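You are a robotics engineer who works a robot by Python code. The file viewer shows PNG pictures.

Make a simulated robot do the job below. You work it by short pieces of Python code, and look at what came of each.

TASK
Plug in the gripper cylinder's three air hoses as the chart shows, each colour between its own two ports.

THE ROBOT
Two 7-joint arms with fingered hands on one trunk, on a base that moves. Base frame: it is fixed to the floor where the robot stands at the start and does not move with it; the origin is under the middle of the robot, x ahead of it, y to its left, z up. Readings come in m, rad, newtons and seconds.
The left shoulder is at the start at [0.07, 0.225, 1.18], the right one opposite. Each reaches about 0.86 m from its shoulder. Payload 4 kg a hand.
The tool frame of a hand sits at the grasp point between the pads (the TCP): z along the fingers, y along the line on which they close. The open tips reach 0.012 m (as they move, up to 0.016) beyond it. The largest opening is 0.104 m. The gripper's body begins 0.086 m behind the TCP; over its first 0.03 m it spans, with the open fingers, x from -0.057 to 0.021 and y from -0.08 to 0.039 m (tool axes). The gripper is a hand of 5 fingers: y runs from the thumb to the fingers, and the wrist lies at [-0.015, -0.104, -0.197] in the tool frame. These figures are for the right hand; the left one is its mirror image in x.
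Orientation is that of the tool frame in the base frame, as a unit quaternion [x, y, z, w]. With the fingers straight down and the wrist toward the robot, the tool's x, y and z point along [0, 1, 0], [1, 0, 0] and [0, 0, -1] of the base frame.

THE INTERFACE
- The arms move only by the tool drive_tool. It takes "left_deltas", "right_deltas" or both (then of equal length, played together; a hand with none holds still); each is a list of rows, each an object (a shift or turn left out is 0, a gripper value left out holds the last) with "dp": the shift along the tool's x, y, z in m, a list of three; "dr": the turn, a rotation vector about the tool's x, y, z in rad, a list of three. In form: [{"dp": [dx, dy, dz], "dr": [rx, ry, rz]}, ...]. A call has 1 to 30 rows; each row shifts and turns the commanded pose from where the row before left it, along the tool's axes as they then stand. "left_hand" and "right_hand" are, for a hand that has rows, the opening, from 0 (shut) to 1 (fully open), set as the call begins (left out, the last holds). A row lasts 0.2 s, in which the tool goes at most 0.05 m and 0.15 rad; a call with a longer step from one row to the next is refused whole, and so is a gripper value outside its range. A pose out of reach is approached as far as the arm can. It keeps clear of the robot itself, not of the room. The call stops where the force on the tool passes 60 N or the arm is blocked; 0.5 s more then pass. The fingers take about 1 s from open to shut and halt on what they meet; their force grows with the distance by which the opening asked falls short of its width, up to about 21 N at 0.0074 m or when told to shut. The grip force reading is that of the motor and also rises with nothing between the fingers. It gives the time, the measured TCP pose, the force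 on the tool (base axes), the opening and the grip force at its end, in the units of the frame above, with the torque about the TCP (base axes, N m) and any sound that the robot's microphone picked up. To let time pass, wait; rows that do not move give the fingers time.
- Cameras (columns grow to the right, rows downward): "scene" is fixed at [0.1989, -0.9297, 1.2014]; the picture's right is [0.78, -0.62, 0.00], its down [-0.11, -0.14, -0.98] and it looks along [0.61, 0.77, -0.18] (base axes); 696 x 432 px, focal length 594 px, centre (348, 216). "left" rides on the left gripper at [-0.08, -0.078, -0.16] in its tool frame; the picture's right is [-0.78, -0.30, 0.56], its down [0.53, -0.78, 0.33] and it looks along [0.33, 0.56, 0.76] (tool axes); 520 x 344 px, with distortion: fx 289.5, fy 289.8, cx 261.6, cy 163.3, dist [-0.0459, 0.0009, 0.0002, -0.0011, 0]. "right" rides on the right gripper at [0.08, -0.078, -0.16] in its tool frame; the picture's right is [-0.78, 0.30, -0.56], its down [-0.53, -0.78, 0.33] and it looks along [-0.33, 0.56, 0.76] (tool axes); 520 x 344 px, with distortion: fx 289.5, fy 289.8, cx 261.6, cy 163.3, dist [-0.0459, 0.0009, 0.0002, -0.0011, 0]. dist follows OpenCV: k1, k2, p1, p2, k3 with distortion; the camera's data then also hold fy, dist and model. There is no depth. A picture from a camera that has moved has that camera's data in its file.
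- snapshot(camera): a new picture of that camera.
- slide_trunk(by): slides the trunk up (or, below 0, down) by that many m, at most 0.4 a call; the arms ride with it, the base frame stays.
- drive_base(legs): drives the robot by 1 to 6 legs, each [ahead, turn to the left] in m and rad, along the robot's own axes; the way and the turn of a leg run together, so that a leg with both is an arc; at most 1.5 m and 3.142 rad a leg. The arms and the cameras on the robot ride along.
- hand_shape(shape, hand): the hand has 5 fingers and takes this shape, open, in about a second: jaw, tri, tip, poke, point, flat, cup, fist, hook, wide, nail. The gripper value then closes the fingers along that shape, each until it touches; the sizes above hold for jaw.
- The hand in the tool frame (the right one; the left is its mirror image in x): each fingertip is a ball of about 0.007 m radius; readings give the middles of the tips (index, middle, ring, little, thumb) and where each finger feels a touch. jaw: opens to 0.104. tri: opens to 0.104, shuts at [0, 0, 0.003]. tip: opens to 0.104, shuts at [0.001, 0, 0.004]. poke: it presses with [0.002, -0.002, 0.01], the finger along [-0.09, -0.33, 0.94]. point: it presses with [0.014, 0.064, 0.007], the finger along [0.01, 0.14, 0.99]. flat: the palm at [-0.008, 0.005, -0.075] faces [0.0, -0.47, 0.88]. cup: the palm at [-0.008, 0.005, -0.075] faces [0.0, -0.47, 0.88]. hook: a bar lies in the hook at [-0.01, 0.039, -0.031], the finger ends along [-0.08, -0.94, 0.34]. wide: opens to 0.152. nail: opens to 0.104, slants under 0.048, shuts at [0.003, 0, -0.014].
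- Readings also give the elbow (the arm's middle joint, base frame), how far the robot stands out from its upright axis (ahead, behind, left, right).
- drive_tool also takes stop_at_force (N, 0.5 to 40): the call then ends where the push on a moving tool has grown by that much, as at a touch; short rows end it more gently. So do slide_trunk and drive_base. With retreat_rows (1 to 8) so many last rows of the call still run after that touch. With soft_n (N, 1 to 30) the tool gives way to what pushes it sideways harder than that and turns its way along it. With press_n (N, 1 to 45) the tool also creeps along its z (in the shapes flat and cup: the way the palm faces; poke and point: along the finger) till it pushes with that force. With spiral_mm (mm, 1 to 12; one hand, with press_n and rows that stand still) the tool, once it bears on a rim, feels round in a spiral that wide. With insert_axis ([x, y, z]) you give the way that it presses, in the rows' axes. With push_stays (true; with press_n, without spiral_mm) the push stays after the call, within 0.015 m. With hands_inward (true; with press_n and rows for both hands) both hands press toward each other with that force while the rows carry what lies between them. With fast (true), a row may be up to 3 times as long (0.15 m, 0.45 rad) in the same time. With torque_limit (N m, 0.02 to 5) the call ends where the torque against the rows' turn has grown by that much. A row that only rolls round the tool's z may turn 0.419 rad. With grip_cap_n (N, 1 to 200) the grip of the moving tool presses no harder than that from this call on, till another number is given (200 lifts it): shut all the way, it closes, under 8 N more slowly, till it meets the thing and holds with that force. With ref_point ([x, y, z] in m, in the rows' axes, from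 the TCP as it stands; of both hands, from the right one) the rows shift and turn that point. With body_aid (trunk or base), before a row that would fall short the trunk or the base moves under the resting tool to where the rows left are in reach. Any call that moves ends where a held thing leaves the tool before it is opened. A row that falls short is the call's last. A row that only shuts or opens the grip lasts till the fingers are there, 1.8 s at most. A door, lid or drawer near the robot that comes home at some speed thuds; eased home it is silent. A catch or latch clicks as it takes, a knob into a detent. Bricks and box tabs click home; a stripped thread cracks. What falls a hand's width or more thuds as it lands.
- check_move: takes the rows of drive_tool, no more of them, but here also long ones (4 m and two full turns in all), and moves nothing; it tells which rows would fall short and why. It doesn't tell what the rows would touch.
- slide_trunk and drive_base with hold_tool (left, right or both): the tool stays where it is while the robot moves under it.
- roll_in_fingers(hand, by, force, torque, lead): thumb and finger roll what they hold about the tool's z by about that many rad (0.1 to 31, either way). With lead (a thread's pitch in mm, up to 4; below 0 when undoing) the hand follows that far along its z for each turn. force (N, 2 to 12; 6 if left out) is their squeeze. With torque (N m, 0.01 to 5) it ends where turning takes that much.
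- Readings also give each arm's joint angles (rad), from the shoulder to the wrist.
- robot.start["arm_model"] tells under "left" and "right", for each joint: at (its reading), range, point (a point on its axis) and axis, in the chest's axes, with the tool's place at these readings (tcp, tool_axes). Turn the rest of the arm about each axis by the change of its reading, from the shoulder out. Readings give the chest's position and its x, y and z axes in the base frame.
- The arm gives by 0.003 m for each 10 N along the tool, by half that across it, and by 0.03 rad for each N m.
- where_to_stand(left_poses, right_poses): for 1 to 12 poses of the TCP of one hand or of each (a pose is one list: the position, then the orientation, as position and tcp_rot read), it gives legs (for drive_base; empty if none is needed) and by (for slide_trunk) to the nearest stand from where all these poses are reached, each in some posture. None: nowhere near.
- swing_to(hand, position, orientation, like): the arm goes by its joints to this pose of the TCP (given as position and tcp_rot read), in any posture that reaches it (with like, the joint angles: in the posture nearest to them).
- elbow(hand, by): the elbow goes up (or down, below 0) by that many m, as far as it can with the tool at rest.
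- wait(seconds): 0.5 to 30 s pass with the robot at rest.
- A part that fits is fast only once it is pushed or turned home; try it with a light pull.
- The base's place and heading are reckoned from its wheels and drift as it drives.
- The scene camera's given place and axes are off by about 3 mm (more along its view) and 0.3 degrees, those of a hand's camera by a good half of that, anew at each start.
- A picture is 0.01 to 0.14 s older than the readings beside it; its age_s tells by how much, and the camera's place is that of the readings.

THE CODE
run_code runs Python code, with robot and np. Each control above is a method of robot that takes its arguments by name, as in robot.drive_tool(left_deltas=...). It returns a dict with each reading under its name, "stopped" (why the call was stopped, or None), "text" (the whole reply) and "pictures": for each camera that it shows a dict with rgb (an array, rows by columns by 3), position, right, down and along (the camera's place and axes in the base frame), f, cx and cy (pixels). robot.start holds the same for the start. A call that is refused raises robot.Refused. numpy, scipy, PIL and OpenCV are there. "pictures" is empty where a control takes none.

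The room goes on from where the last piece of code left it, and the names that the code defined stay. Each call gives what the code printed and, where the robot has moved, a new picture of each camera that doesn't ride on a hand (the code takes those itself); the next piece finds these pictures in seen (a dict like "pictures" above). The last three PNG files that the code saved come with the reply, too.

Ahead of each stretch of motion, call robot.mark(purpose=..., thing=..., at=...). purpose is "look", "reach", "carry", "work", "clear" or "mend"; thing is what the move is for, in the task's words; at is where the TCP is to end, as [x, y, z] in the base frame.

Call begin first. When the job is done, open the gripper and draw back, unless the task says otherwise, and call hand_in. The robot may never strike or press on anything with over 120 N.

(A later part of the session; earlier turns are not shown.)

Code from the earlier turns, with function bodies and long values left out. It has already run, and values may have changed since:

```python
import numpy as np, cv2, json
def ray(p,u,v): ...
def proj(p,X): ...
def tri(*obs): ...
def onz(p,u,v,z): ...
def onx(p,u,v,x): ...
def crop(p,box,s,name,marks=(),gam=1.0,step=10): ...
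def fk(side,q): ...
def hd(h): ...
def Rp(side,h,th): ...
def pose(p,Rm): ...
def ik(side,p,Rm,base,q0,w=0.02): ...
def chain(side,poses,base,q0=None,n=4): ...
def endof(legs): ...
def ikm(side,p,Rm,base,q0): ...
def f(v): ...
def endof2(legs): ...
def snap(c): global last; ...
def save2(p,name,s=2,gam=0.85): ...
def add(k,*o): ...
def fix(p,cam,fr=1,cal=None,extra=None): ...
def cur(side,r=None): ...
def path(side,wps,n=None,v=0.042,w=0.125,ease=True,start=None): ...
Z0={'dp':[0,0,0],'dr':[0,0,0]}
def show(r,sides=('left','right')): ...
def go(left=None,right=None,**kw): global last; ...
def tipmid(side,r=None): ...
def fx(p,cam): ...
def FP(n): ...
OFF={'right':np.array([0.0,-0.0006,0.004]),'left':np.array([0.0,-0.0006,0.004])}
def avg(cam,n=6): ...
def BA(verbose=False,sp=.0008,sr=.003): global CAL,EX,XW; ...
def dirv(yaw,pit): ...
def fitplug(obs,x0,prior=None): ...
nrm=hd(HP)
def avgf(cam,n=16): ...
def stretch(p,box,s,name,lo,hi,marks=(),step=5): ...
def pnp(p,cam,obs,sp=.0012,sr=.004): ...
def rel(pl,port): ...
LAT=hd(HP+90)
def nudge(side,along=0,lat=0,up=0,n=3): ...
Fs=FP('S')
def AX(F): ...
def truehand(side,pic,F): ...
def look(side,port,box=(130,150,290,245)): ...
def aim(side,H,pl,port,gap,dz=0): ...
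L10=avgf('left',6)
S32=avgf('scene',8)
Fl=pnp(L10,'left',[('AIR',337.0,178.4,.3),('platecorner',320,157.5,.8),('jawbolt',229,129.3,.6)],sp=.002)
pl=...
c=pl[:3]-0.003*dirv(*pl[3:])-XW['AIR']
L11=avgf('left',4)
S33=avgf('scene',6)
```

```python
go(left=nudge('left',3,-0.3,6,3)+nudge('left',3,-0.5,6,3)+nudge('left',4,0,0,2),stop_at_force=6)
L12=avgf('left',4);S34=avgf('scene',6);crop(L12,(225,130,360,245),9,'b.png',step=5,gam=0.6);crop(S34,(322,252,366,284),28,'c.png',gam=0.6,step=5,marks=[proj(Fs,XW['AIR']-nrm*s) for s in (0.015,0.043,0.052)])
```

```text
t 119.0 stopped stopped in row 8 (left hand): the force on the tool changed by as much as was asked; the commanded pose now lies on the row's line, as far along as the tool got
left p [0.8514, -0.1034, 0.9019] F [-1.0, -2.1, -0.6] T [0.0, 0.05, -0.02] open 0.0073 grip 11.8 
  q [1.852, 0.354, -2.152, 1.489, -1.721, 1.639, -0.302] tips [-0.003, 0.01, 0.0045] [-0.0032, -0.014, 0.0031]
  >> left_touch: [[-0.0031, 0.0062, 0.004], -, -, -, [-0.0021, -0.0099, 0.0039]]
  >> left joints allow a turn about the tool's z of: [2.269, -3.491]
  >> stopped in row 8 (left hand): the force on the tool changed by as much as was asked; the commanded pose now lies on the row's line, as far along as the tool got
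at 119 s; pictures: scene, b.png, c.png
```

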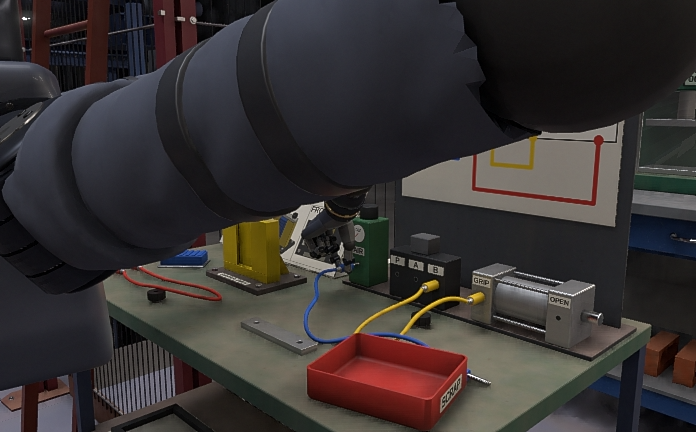

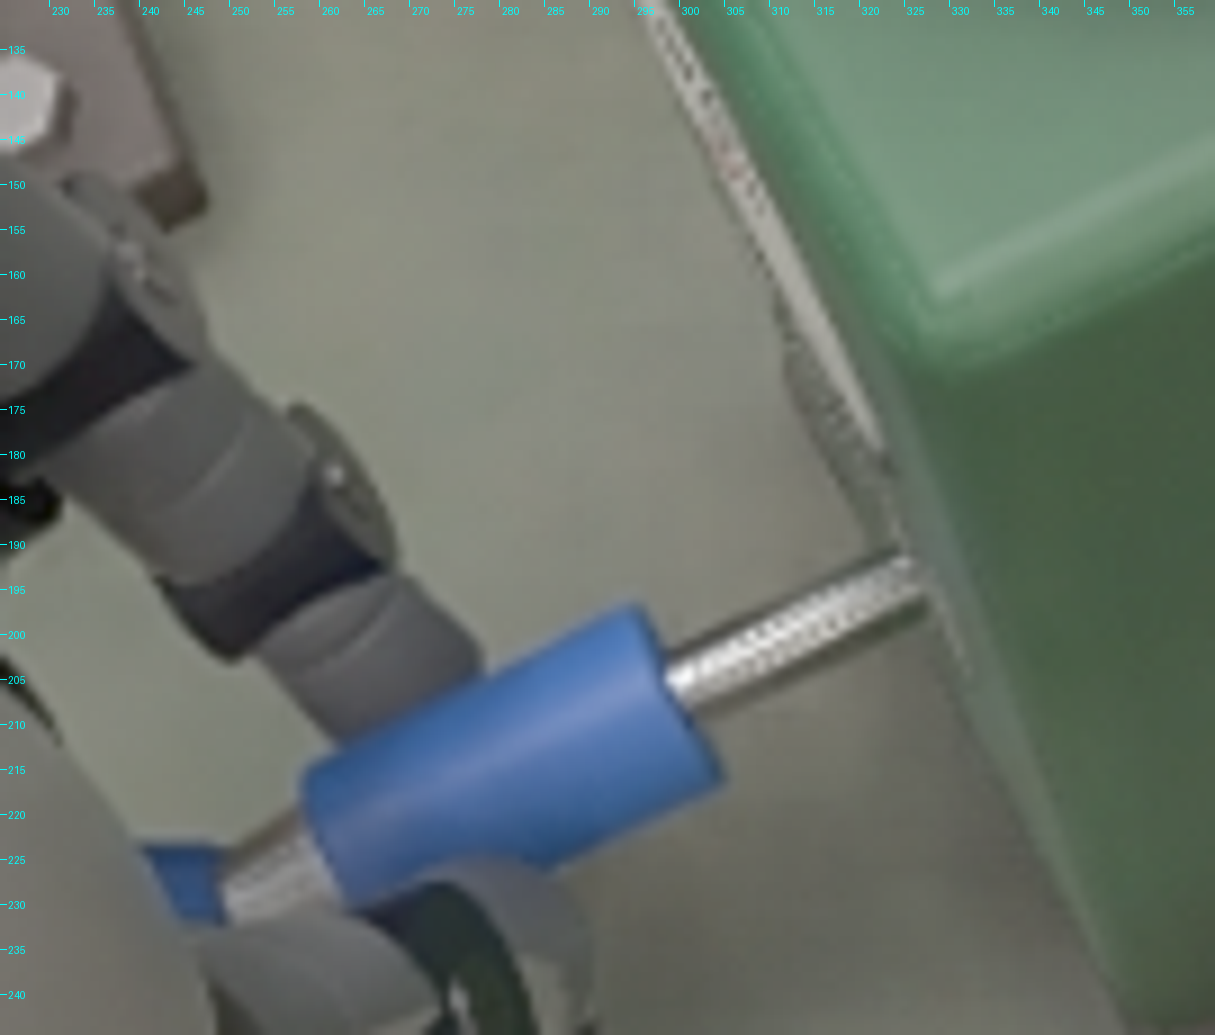

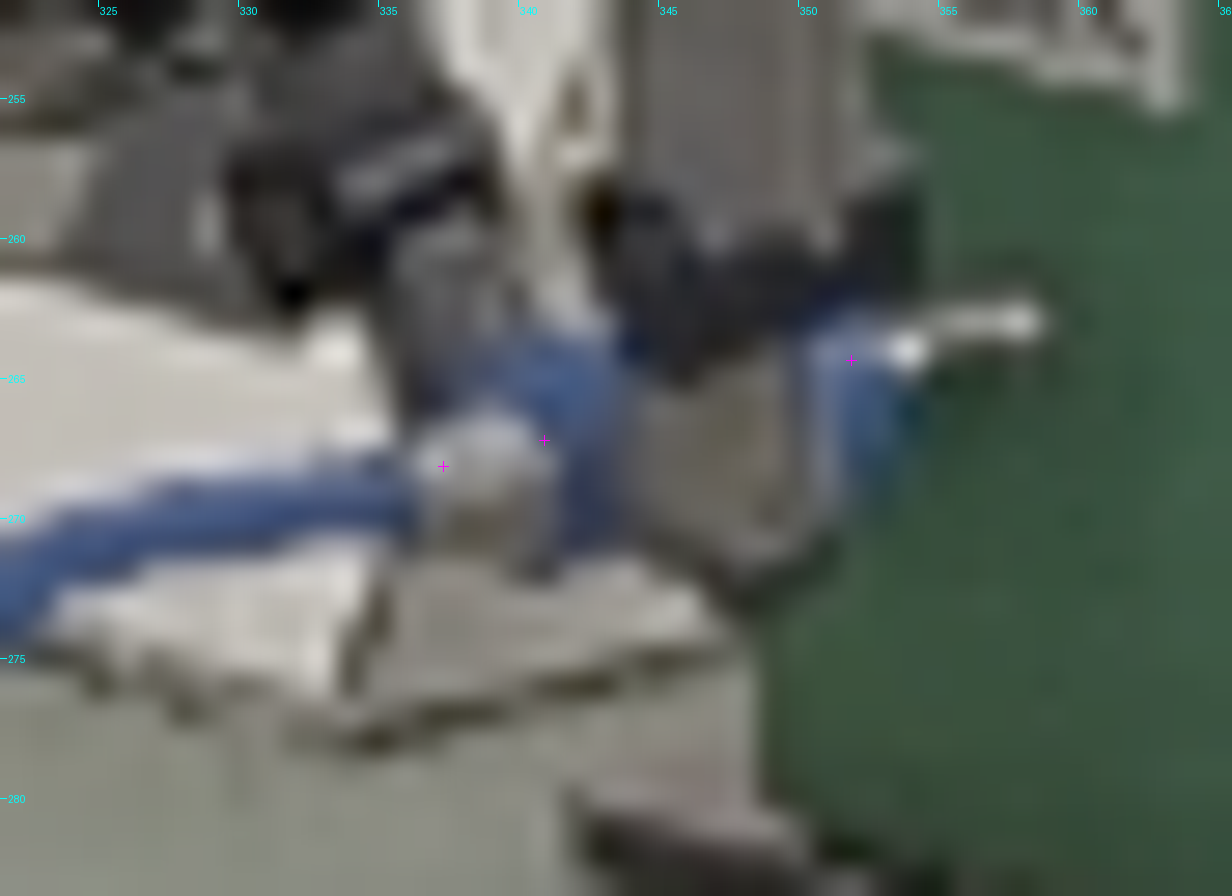

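```python
go(left=nudge('left',2,-1.3,0.6,2)+nudge('left',27,0,0,12)+[Z0]*2,stop_at_force=25,grip_cap_n=200)
L13=avgf('left',3);S35=avgf('scene',6);crop(L13,(225,130,360,245),9,'b.png',step=5,gam=0.6);crop(S35,(330,250,374,282),28,'c.png',gam=0.6,step=5,marks=[proj(Fs,XW['AIR']-nrm*s) for s in (0,0.028,0.037)])
```

```text
t 122.4 stopped None
left p [0.8763, -0.1014, 0.9035] F [-15.7, -1.1, -0.9] T [0.01, 0.06, 0.05] open 0.0054 grip 20.8 
  q [1.826, 0.318, -2.147, 1.358, -1.717, 1.628, -0.393] tips [-0.0011, 0.01, 0.0056] [0.0011, -0.0127, 0.0029]
  >> left_mean force: [-16.19, -1.4, -0.76]
  >> left_touch: [[-0.0004, 0.0076, 0.0041], -, -, -, [0.0013, -0.0077, 0.0028]]
  >> right_mean force: [0.1, -0.02, -0.2]
  >> left joints allow a turn about the tool's z of: [2.269, -3.665]
  >> heard: snap
at 122 s; pictures: scene, b.png, c.png
```

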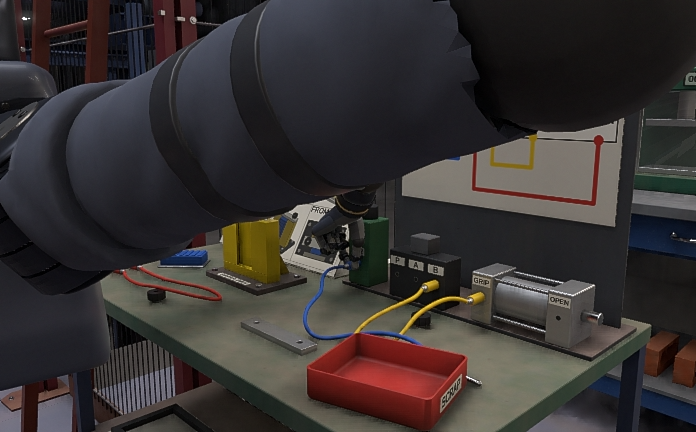

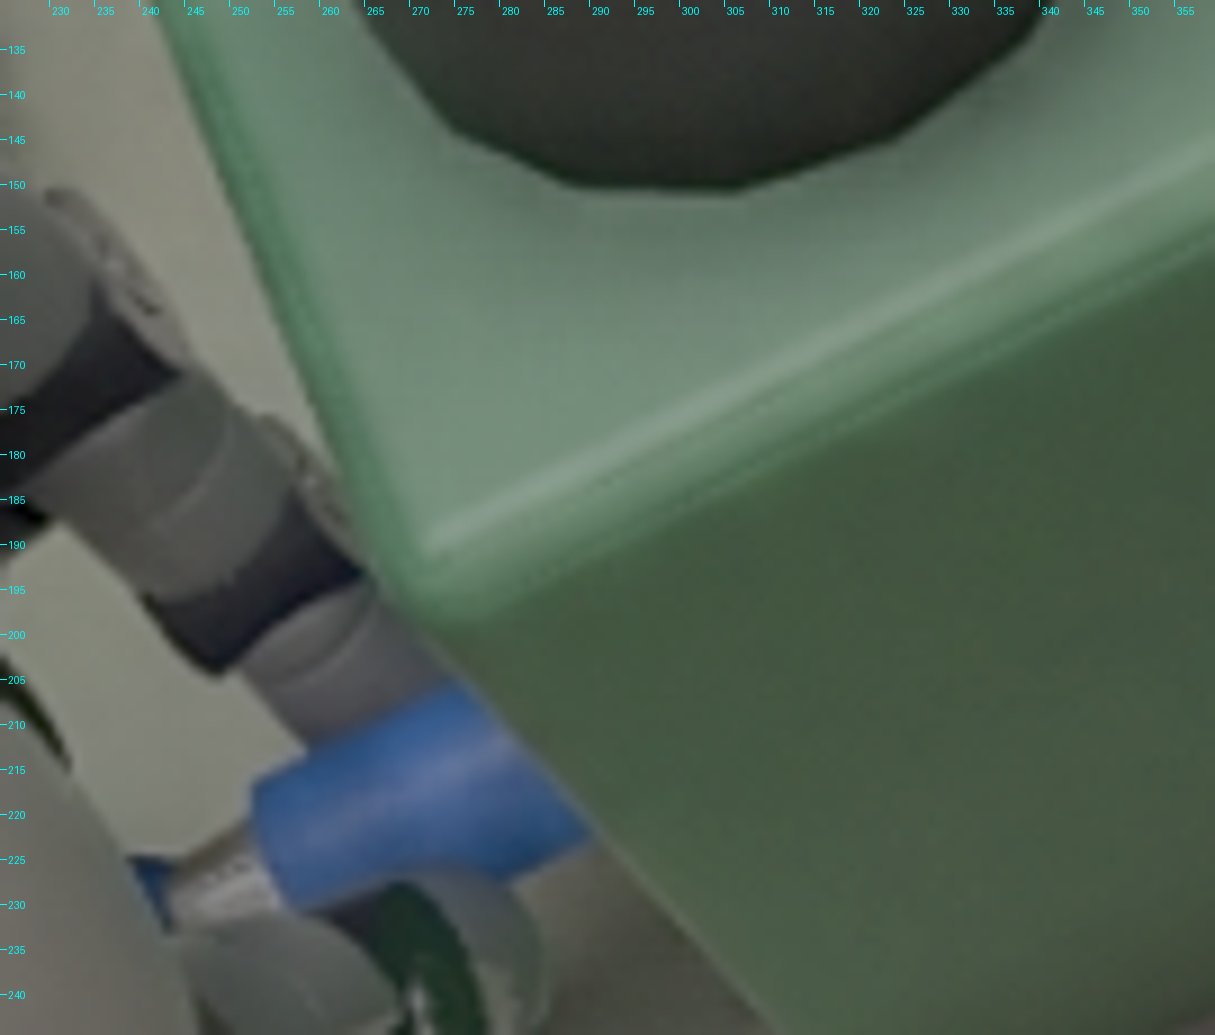

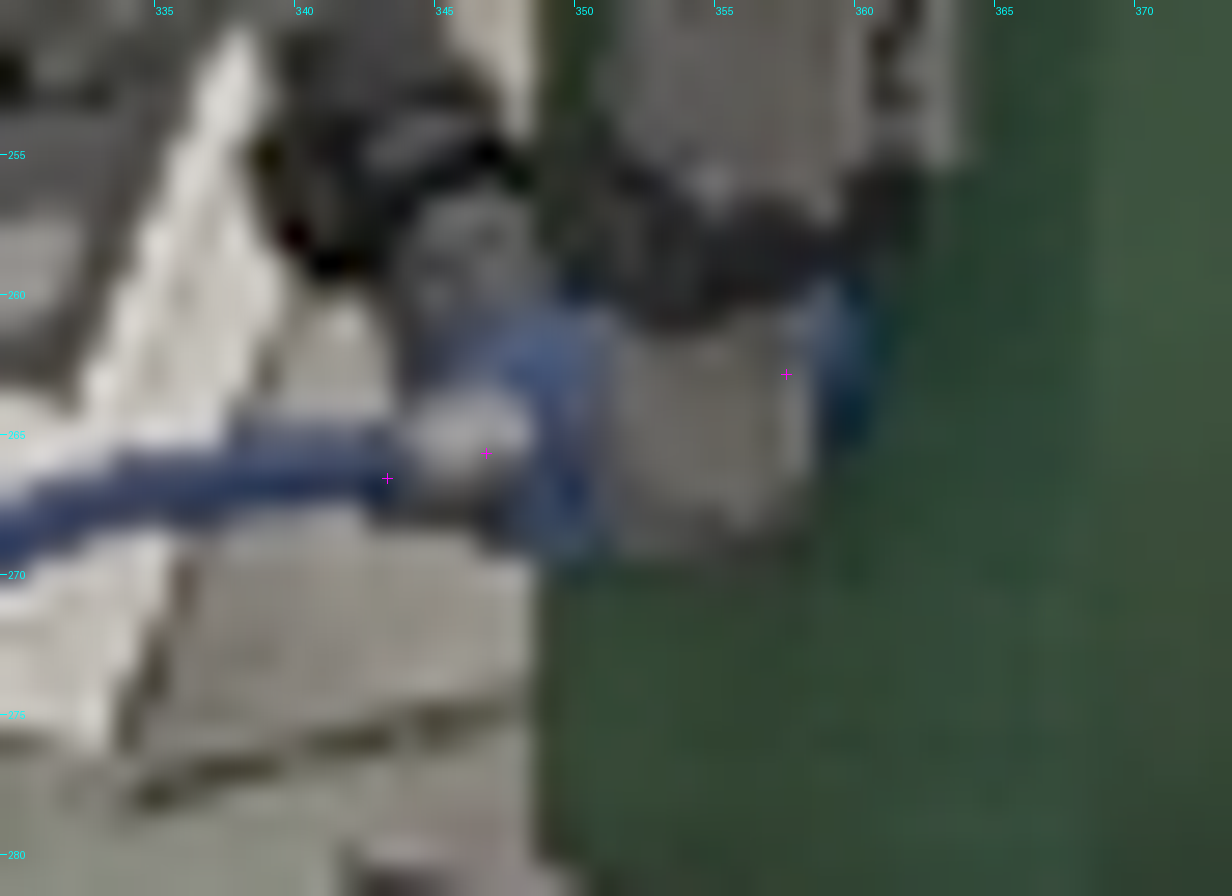

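```python
go(left=nudge('left',-13,0,0,5)+[Z0]*2,stop_at_force=27)
S36=avgf('scene',4);crop(S36,(330,250,374,282),20,'c.png',gam=0.6,step=5,marks=[proj(Fs,XW['AIR']-nrm*s) for s in (0,0.028,0.037)])
R28=avgf('right',4);crop(R28,(0,20,170,260),5,'a.png',gam=0.9);crop(S36,(440,350,510,400),12,'b.png',step=5)
```

```text
t 124.2 stopped None
left p [0.8722, -0.1023, 0.902] F [3.9, 0.0, 0.2] T [0.0, 0.04, 0.0] open 0.0054 grip 21.0 
  q [1.836, 0.332, -2.147, 1.405, -1.728, 1.628, -0.358] tips [-0.0012, 0.0107, 0.0043] [-0.0018, -0.013, 0.0027]
  >> left_mean force: [3.96, 0.15, -0.4]
  >> left_touch: [[-0.0012, 0.0065, 0.0038], -, -, -, [-0.002, -0.0088, 0.0027]]
  >> right_mean force: [0.15, 0.19, 0.06]
  >> left joints allow a turn about the tool's z of: [2.269, -3.665]
at 124 s; pictures: scene, c.png, a.png, b.png
```

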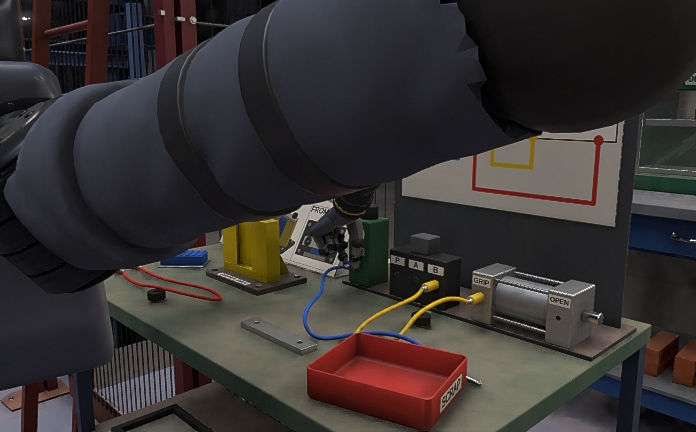

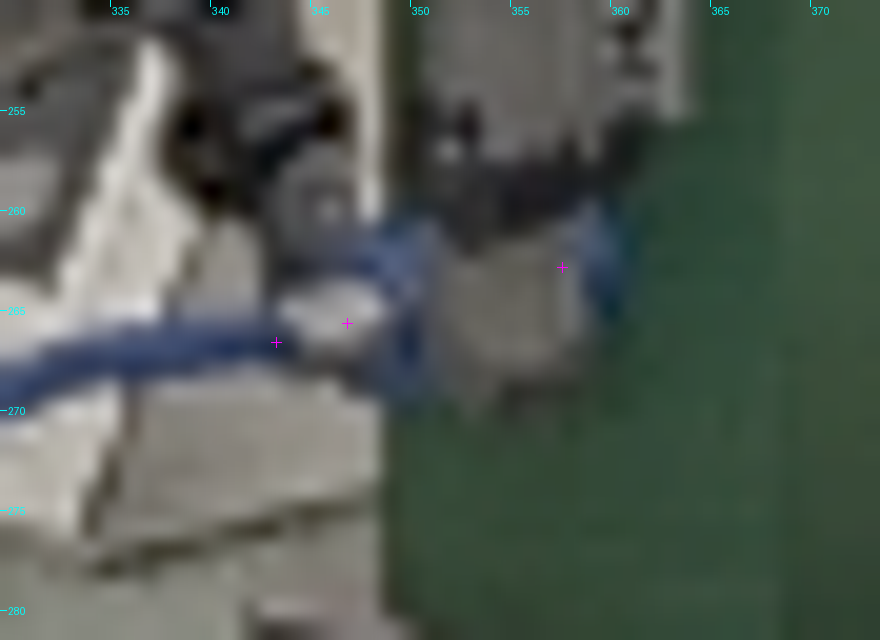

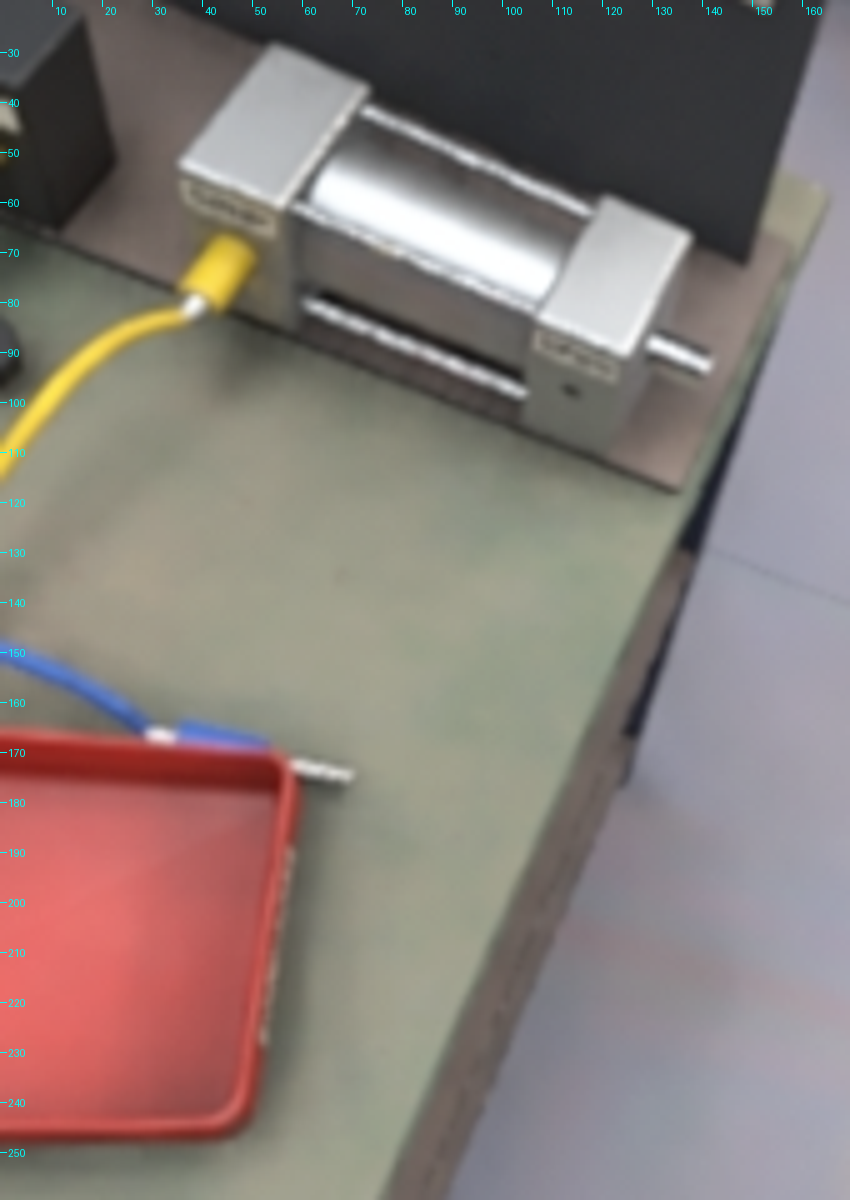

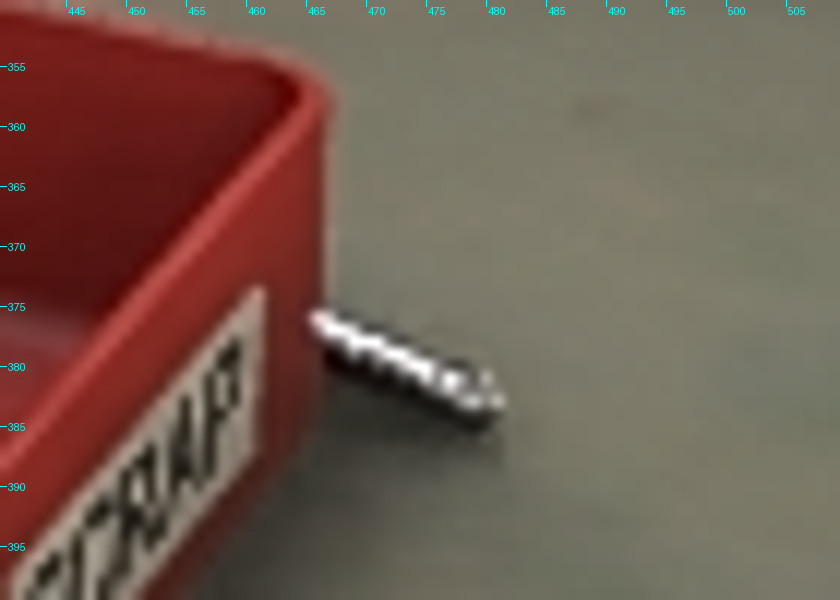

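```python
Fr=pnp(R28,'right',[('OPEN',113.8,97.5,.4),('plateR',135.2,117,.8),('cylc1',35.3,52,1),('cylc2',125,90,1),('cylc3',54.5,28,1),('cylc4',138,67,1)])
pb=fitplug([(Fr,0,70.2,174.7,.6,.4),(Fr,.02,58,172.5,3,.4),(Fr,.058,34.6,167.3,.8,.6),(Fr,.067,28.8,166.3,.8,.6),(Fs,0,481.3,384,.7,.4),(Fs,.02,466,377,3,.4)],[0.76,-0.5,0.857,-80,0])
print(pb[:3]-0.048*dirv(*pb[3:]))
TRc=[onz(Fr,u,v,0.885) for u,v in [(0,165.3),(54,169.3),(59.8,176),(50.5,242)]];print(np.array(TRc))
robot.mark(purpose='clear',thing='blue hose plug in AIR',at=[0.85,-0.12,0.96])
go(left=nudge('left',1,0,0,1)+[Z0],left_hand=0.27)
p,Rm=cur('left');g=pb[:3]-0.012*dirv(*pb[3:]);Rb2=Rp('left',pb[3],12)
robot.mark(purpose='reach',thing='second blue hose plug',at=list(map(float,g)))
rows=path('left',[(p+[-0.012,-0.002,0.035],Rm),([0.81,-0.22,0.985],Rp('left',-25,15)),([0.78,-0.42,0.975],Rp('left',-68,13)),([g[0]+0.003,g[1],0.925],Rb2)],v=0.038)
c=robot.check_move(left_deltas=rows);print(c['text'][:200])
if c['text'].startswith('every'):
    go(left=rows);L14=avgf('left',4);S37=avgf('scene',3);save2(L14,'a.png');crop(L14,(220,170,350,290),8,'b.png',step=5,gam=0.7)
```

```text
pnp [-0.     -0.     -0.0001  0.0001 -0.0004 -0.0004] res [ 0.1 -0.1  0.1  0.6  0.   0.1 -0.  -0.  -0.   0.1 -0.3 -0.6]
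tip [ 0.7602 -0.501   0.8541] yaw -74.1 pitch -9.5 res [ 0.6 -0.3  0.2  0.5 -0.2 -0.3 -0.4  0.1 -0.1 -0.   0.2 -0.1]
[ 0.7473 -0.4555  0.862 ]
[[ 0.7199 -0.4081  0.885 ]
 [ 0.7487 -0.4798  0.885 ]
 [ 0.7416 -0.4937  0.885 ]
 [ 0.6357 -0.5371  0.885 ]]
t 125.1 stopped None
left p [0.8716, -0.1026, 0.9033] F [-0.2, -0.6, 0.6] T [0.0, 0.01, -0.01] open 0.0212 grip 0.1 
  q [1.834, 0.332, -2.147, 1.403, -1.724, 1.63, -0.358] tips [-0.0002, 0.0171, 0.0044] [-0.0013, -0.0192, 0.003]
  >> left joints allow a turn about the tool's z of: [2.269, -3.665]
every row is in reach
left fingertips at the last pose, as now bent (base frame): [[0.777, -0.485, 0.922], [0.751, -0.471, 0.98], [0.744, -0.454, 0.983], [0.738, -0.442, 0.985], [0.739, -0.497, 0.923]
t 128.8 stopped None
left p [0.759, -0.4885, 0.9262] F [-0.2, -0.1, -0.4] T [-0.01, -0.01, -0.01] open 0.0289 grip 0.0 
  q [1.614, -0.175, -1.693, 1.407, -2.183, 1.511, -1.108] tips [0.0002, 0.0203, 0.0037] [0.0003, -0.0224, 0.0025]
  >> left joints allow a turn about the tool's z of: [1.396, -0.524]
at 129 s; pictures: scene, a.png, b.png
```

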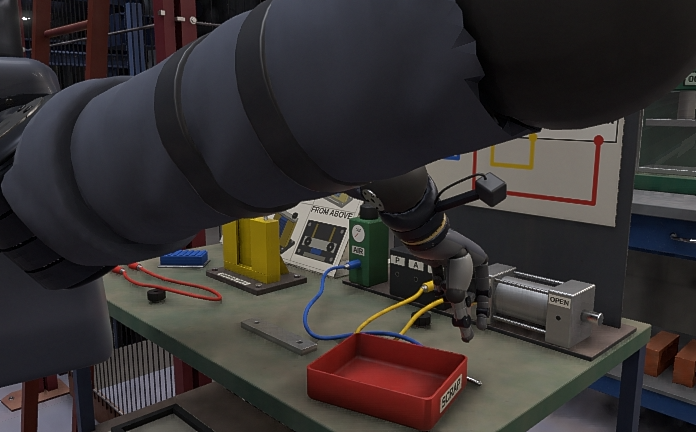

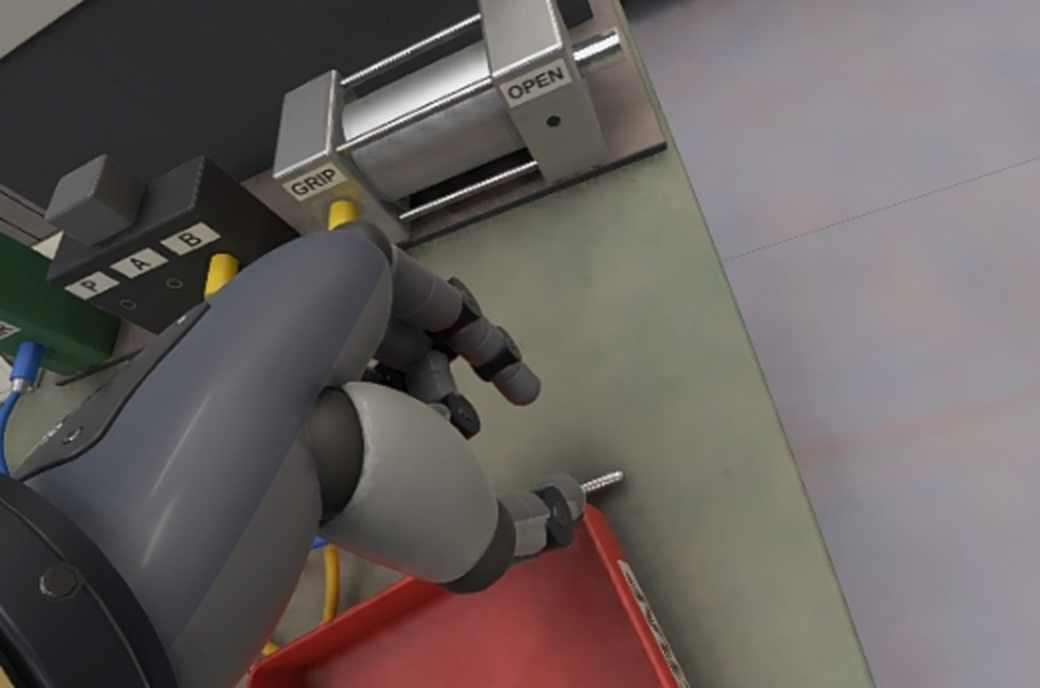

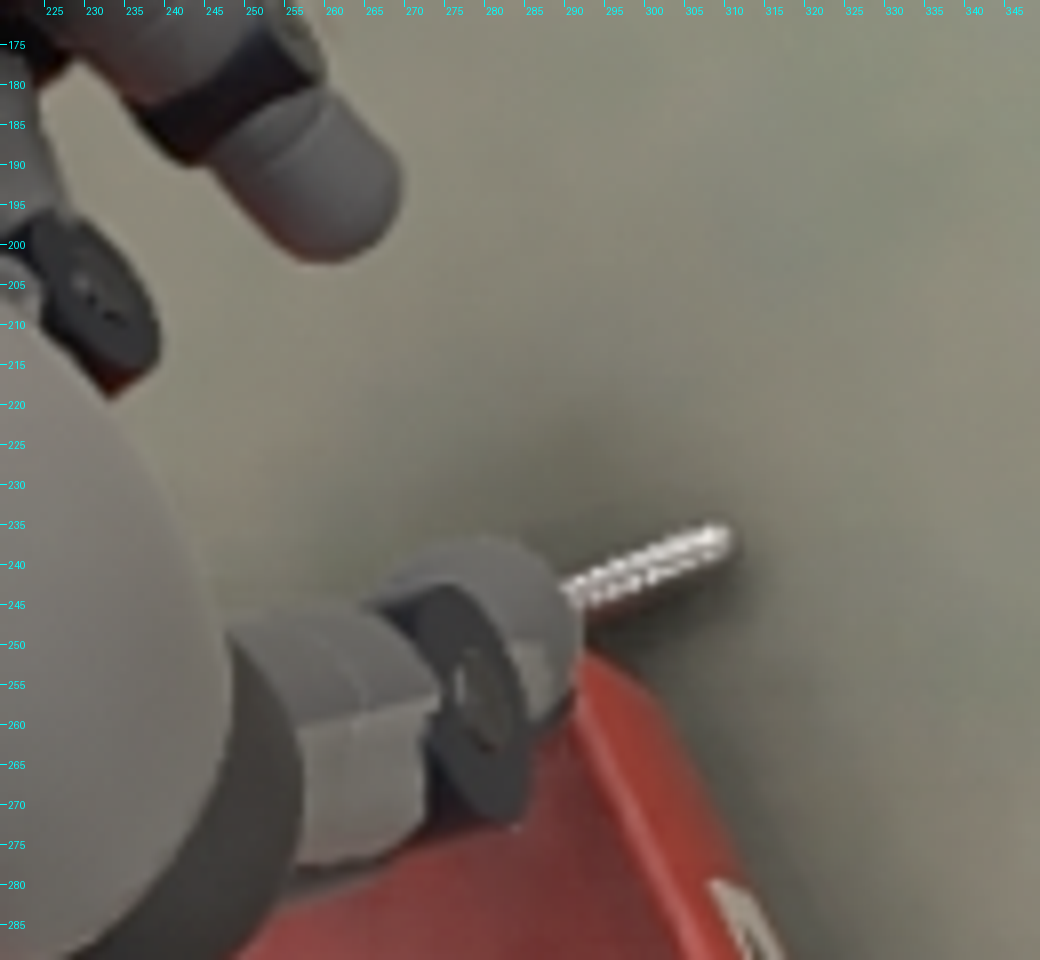

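```python
Fl=pnp(L14,'left',[('OPEN',276.6,60.3,.5),('plateR',332.8,71.8,1),('P',63.6,151.7,.6),('A',87,141.5,.6)])
def epi(F,u,v,G,zs): return [proj(G,onz(F,u,v,z)) for z in zs]
mk=[]
for uv in [(28.8,166.3),(21,159.5),(14,154.6),(7,151.3),(0,149)]: mk+=epi(Fr,*uv,Fs,[0.86,0.87,0.88])
crop(S37,(340,310,480,380),10,'a.png',marks=mk,gam=0.7)
crop(L14,(110,255,230,344),9,'b.png',gam=0.6,step=5)
R29=avgf('right',2);crop(R29,(0,80,130,260),6,'c.png')
print(tri((Fs,466.3,357),(Fr,58,171.3),(Fl,292,250.5)))
print(tri((Fs,481.3,384),(Fr,70.2,174.7),(Fl,312,236.8)))
```

```text
pnp [-0.0007  0.0001  0.0003 -0.0006 -0.0015 -0.0017] res [-0.1  0.2 -0.4 -0.4  0.3  0.  -0.1  0. ]
(array([ 0.7444, -0.4902,  0.8902]), [array([0.8, 0.1]), array([0.4, 1.5]), array([-3.7, -1.6])])
(array([ 0.7604, -0.5008,  0.8539]), [array([-0.2, -0. ]), array([0.3, 0.1]), array([-0.3, -0.1])])
at 129 s; pictures: a.png, b.png, c.png
```

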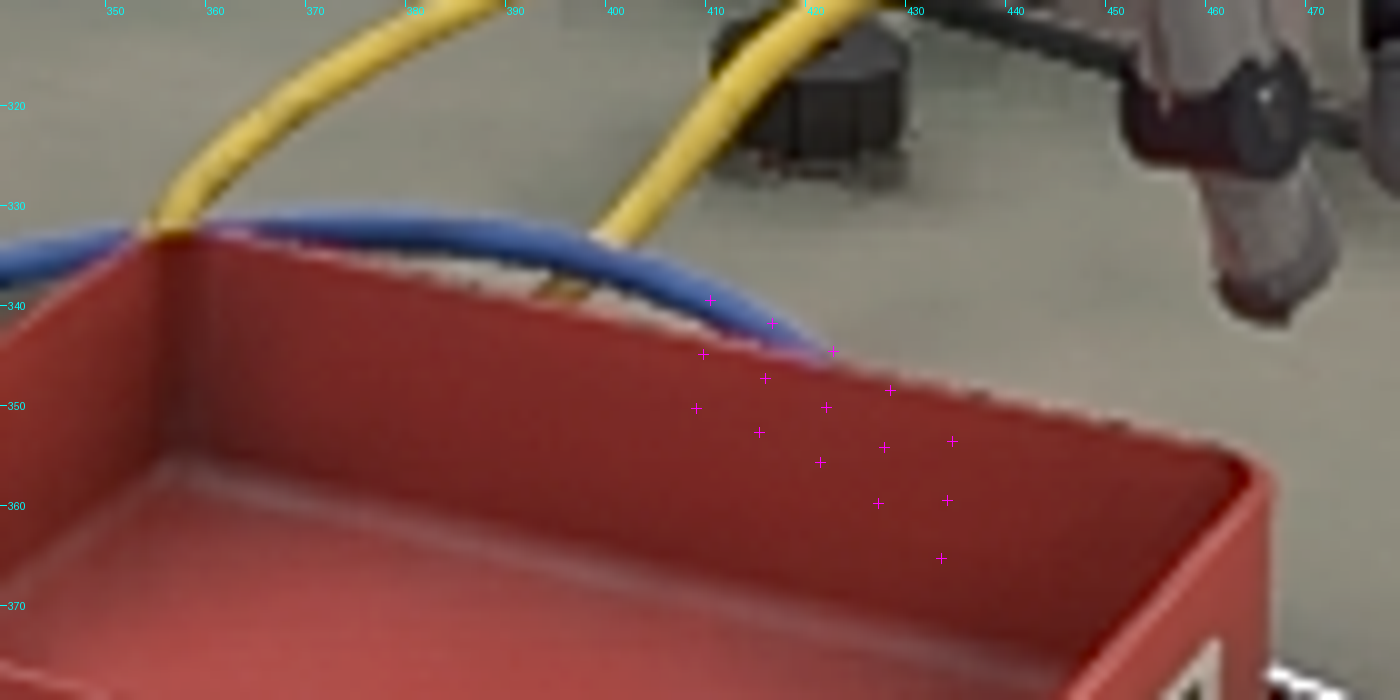

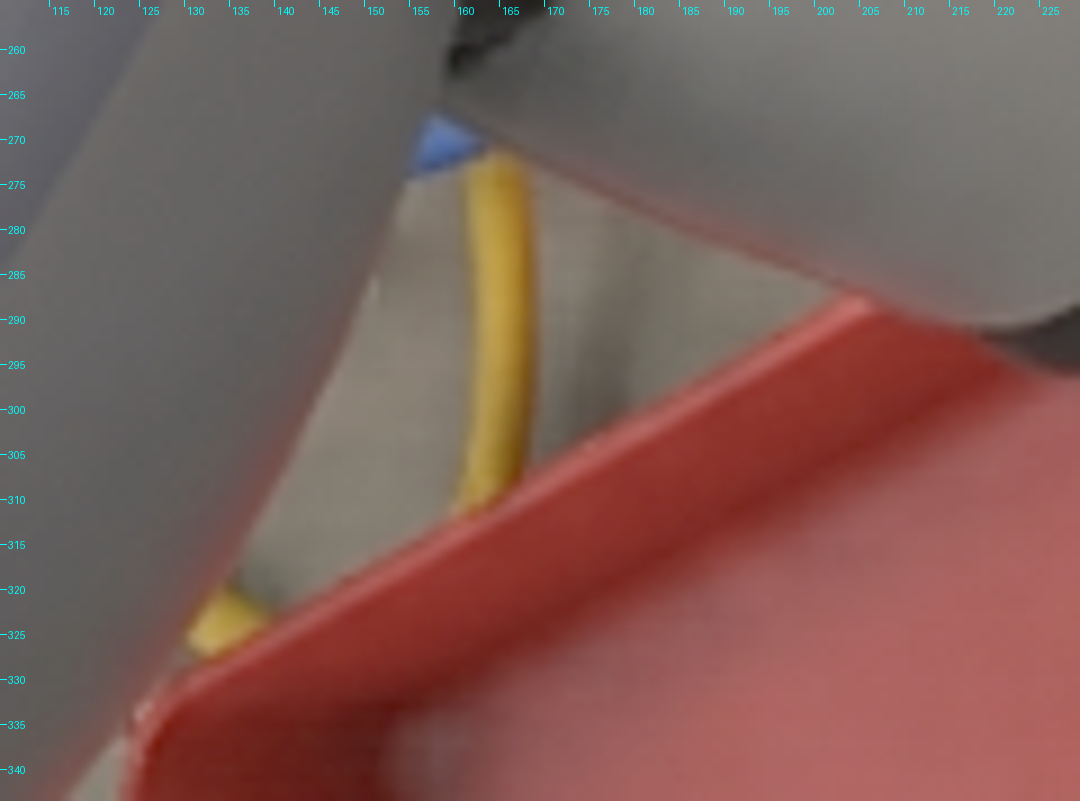

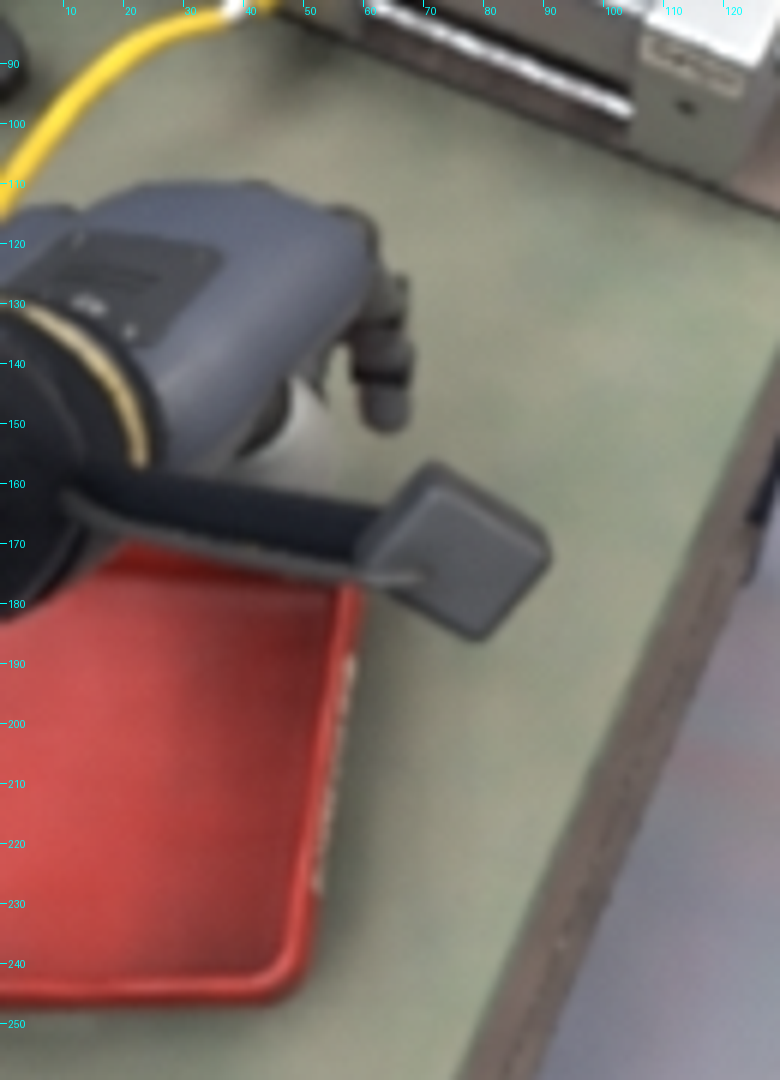

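```python
hp=[onz(Fr,*uv,z) for uv,z in [((0,149),0.881),((7,151.3),0.879),((14,154.6),0.876),((21,159.5),0.871)]];print(np.array(hp))
H=truehand('left',L14,Fl);g=hp[1]*0.6+hp[0]*0.4;Rh=Rp('left',-84,12);t=g-Rh@OFF['left']+[0,0,-0.001];print(t)
robot.mark(purpose='reach',thing='blue hose behind its second plug',at=list(map(float,t)))
go(left=path('left',[(t+[0.001,-0.012,0.038],Rh),(t,Rh)],v=0.02,start=H),left_hand=0.19)
L15=avgf('left',3);S38=avgf('scene',3);crop(L15,(220,160,380,280),8,'b.png',step=5,gam=0.7);crop(S38,(370,300,490,380),10,'a.png',gam=0.7)
```

```text
[[ 0.7461 -0.3907  0.881 ]
 [ 0.7478 -0.4006  0.879 ]
 [ 0.7481 -0.4114  0.876 ]
 [ 0.7463 -0.4232  0.871 ]]
[ 0.7476 -0.395   0.8815]
t 131.0 stopped None
left p [0.7484, -0.3956, 0.8812] F [-0.4, -1.0, -0.4] T [0.01, -0.03, 0.01] open 0.0175 grip 0.2 
  q [1.515, 0.162, -1.714, 1.777, -2.334, 1.421, -1.206] tips [0.0001, 0.0165, 0.004] [-0.0006, -0.0184, 0.0035]
  >> left joints allow a turn about the tool's z of: [1.222, -4.887]
at 131 s; pictures: scene, b.png, a.png
```

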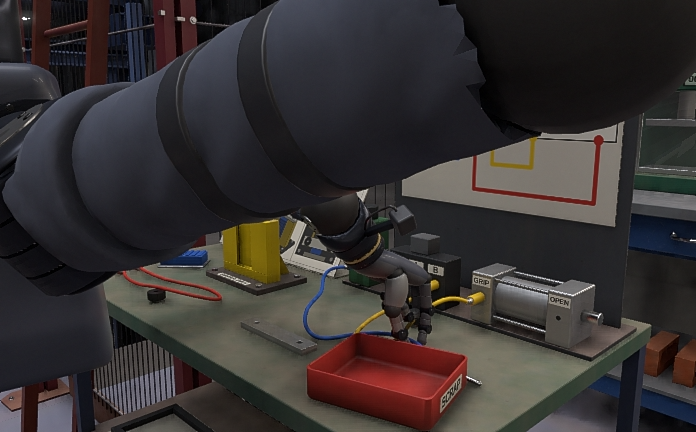

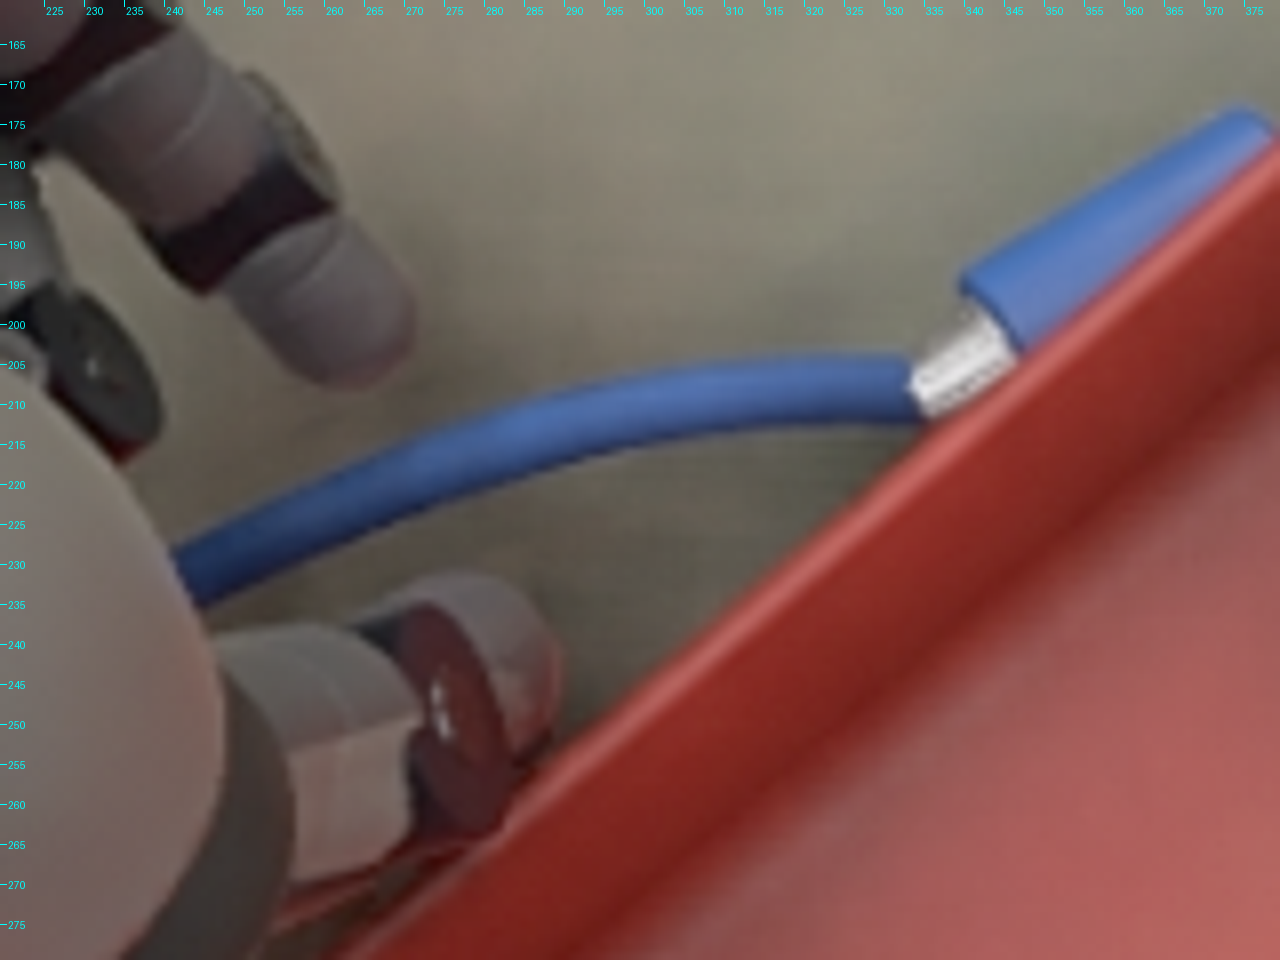

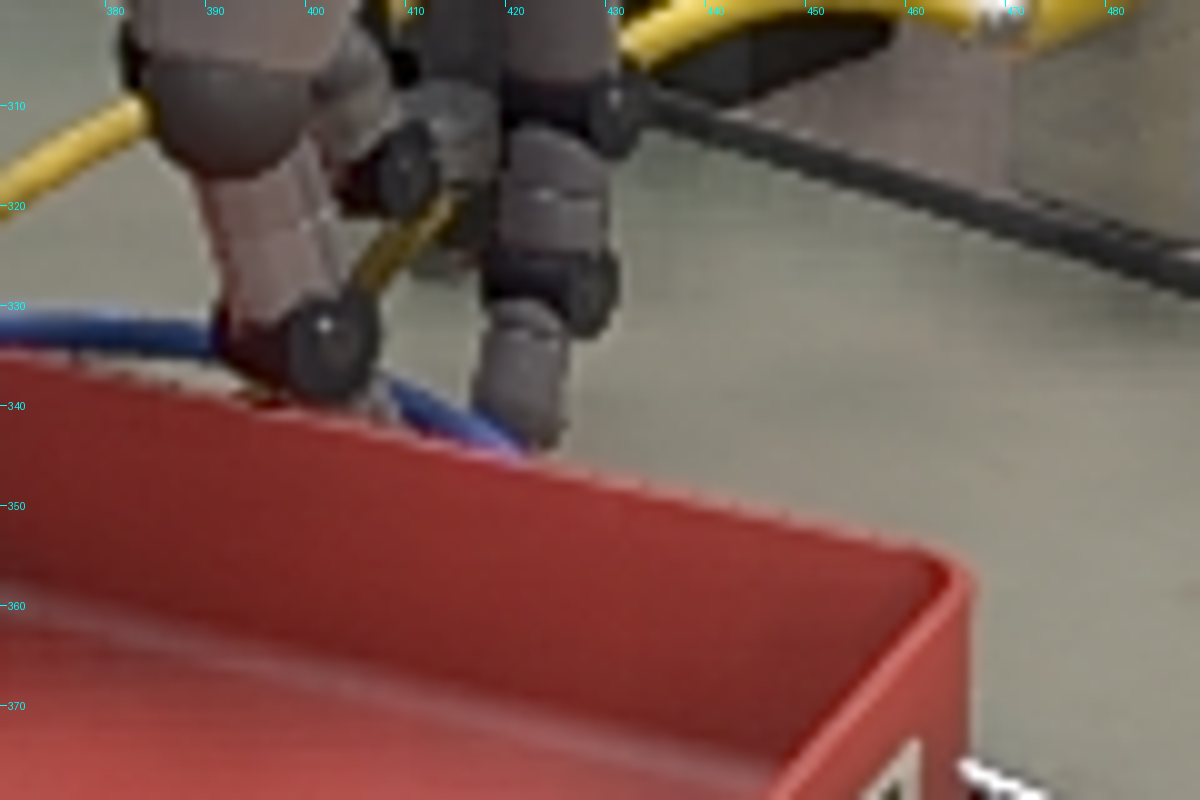

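```python
go(left=[Z0]*4,left_hand=0.0,grip_cap_n=10)
p,Rm=cur('left');t=p+[0.04,-0.02,0.004]
robot.mark(purpose='carry',thing='second blue hose plug, clear of the tray',at=list(map(float,t)))
go(left=path('left',[(p+[0.018,-0.006,0.009],Rp('left',-78,12)),(t,Rp('left',-73,12))],v=0.01))
L16=avgf('left',3);S39=avgf('scene',3);crop(L16,(240,140,420,260),7,'b.png',step=5,gam=0.7);crop(S39,(410,310,540,395),10,'a.png',gam=0.7)
```

```text
t 132.7 stopped None
left p [0.7485, -0.3957, 0.8815] F [-0.6, 0.0, -0.8] T [-0.02, 0.01, 0.01] open 0.0002 grip 10.0 
  q [1.515, 0.162, -1.712, 1.775, -2.334, 1.422, -1.206] tips [-0.0017, 0.0072, 0.0052] [-0.0001, -0.01, 0.0036]
  >> left_mean force: [-0.27, 0.29, 0.08]
  >> right_mean force: [0.2, -0.01, 0.01]
  >> left joints allow a turn about the tool's z of: [1.222, -4.887]
t 134.6 stopped None
left p [0.7882, -0.4157, 0.8845] F [-0.5, 0.6, 0.3] T [0.02, -0.01, -0.01] open 0.0002 grip 10.1 
  q [1.51, 0.038, -1.691, 1.552, -2.309, 1.485, -1.133] tips [-0.0017, 0.0072, 0.0052] [-0.0001, -0.01, 0.0036]
  >> left joints allow a turn about the tool's z of: [1.396, -1.222]
at 135 s; pictures: scene, b.png, a.png
```

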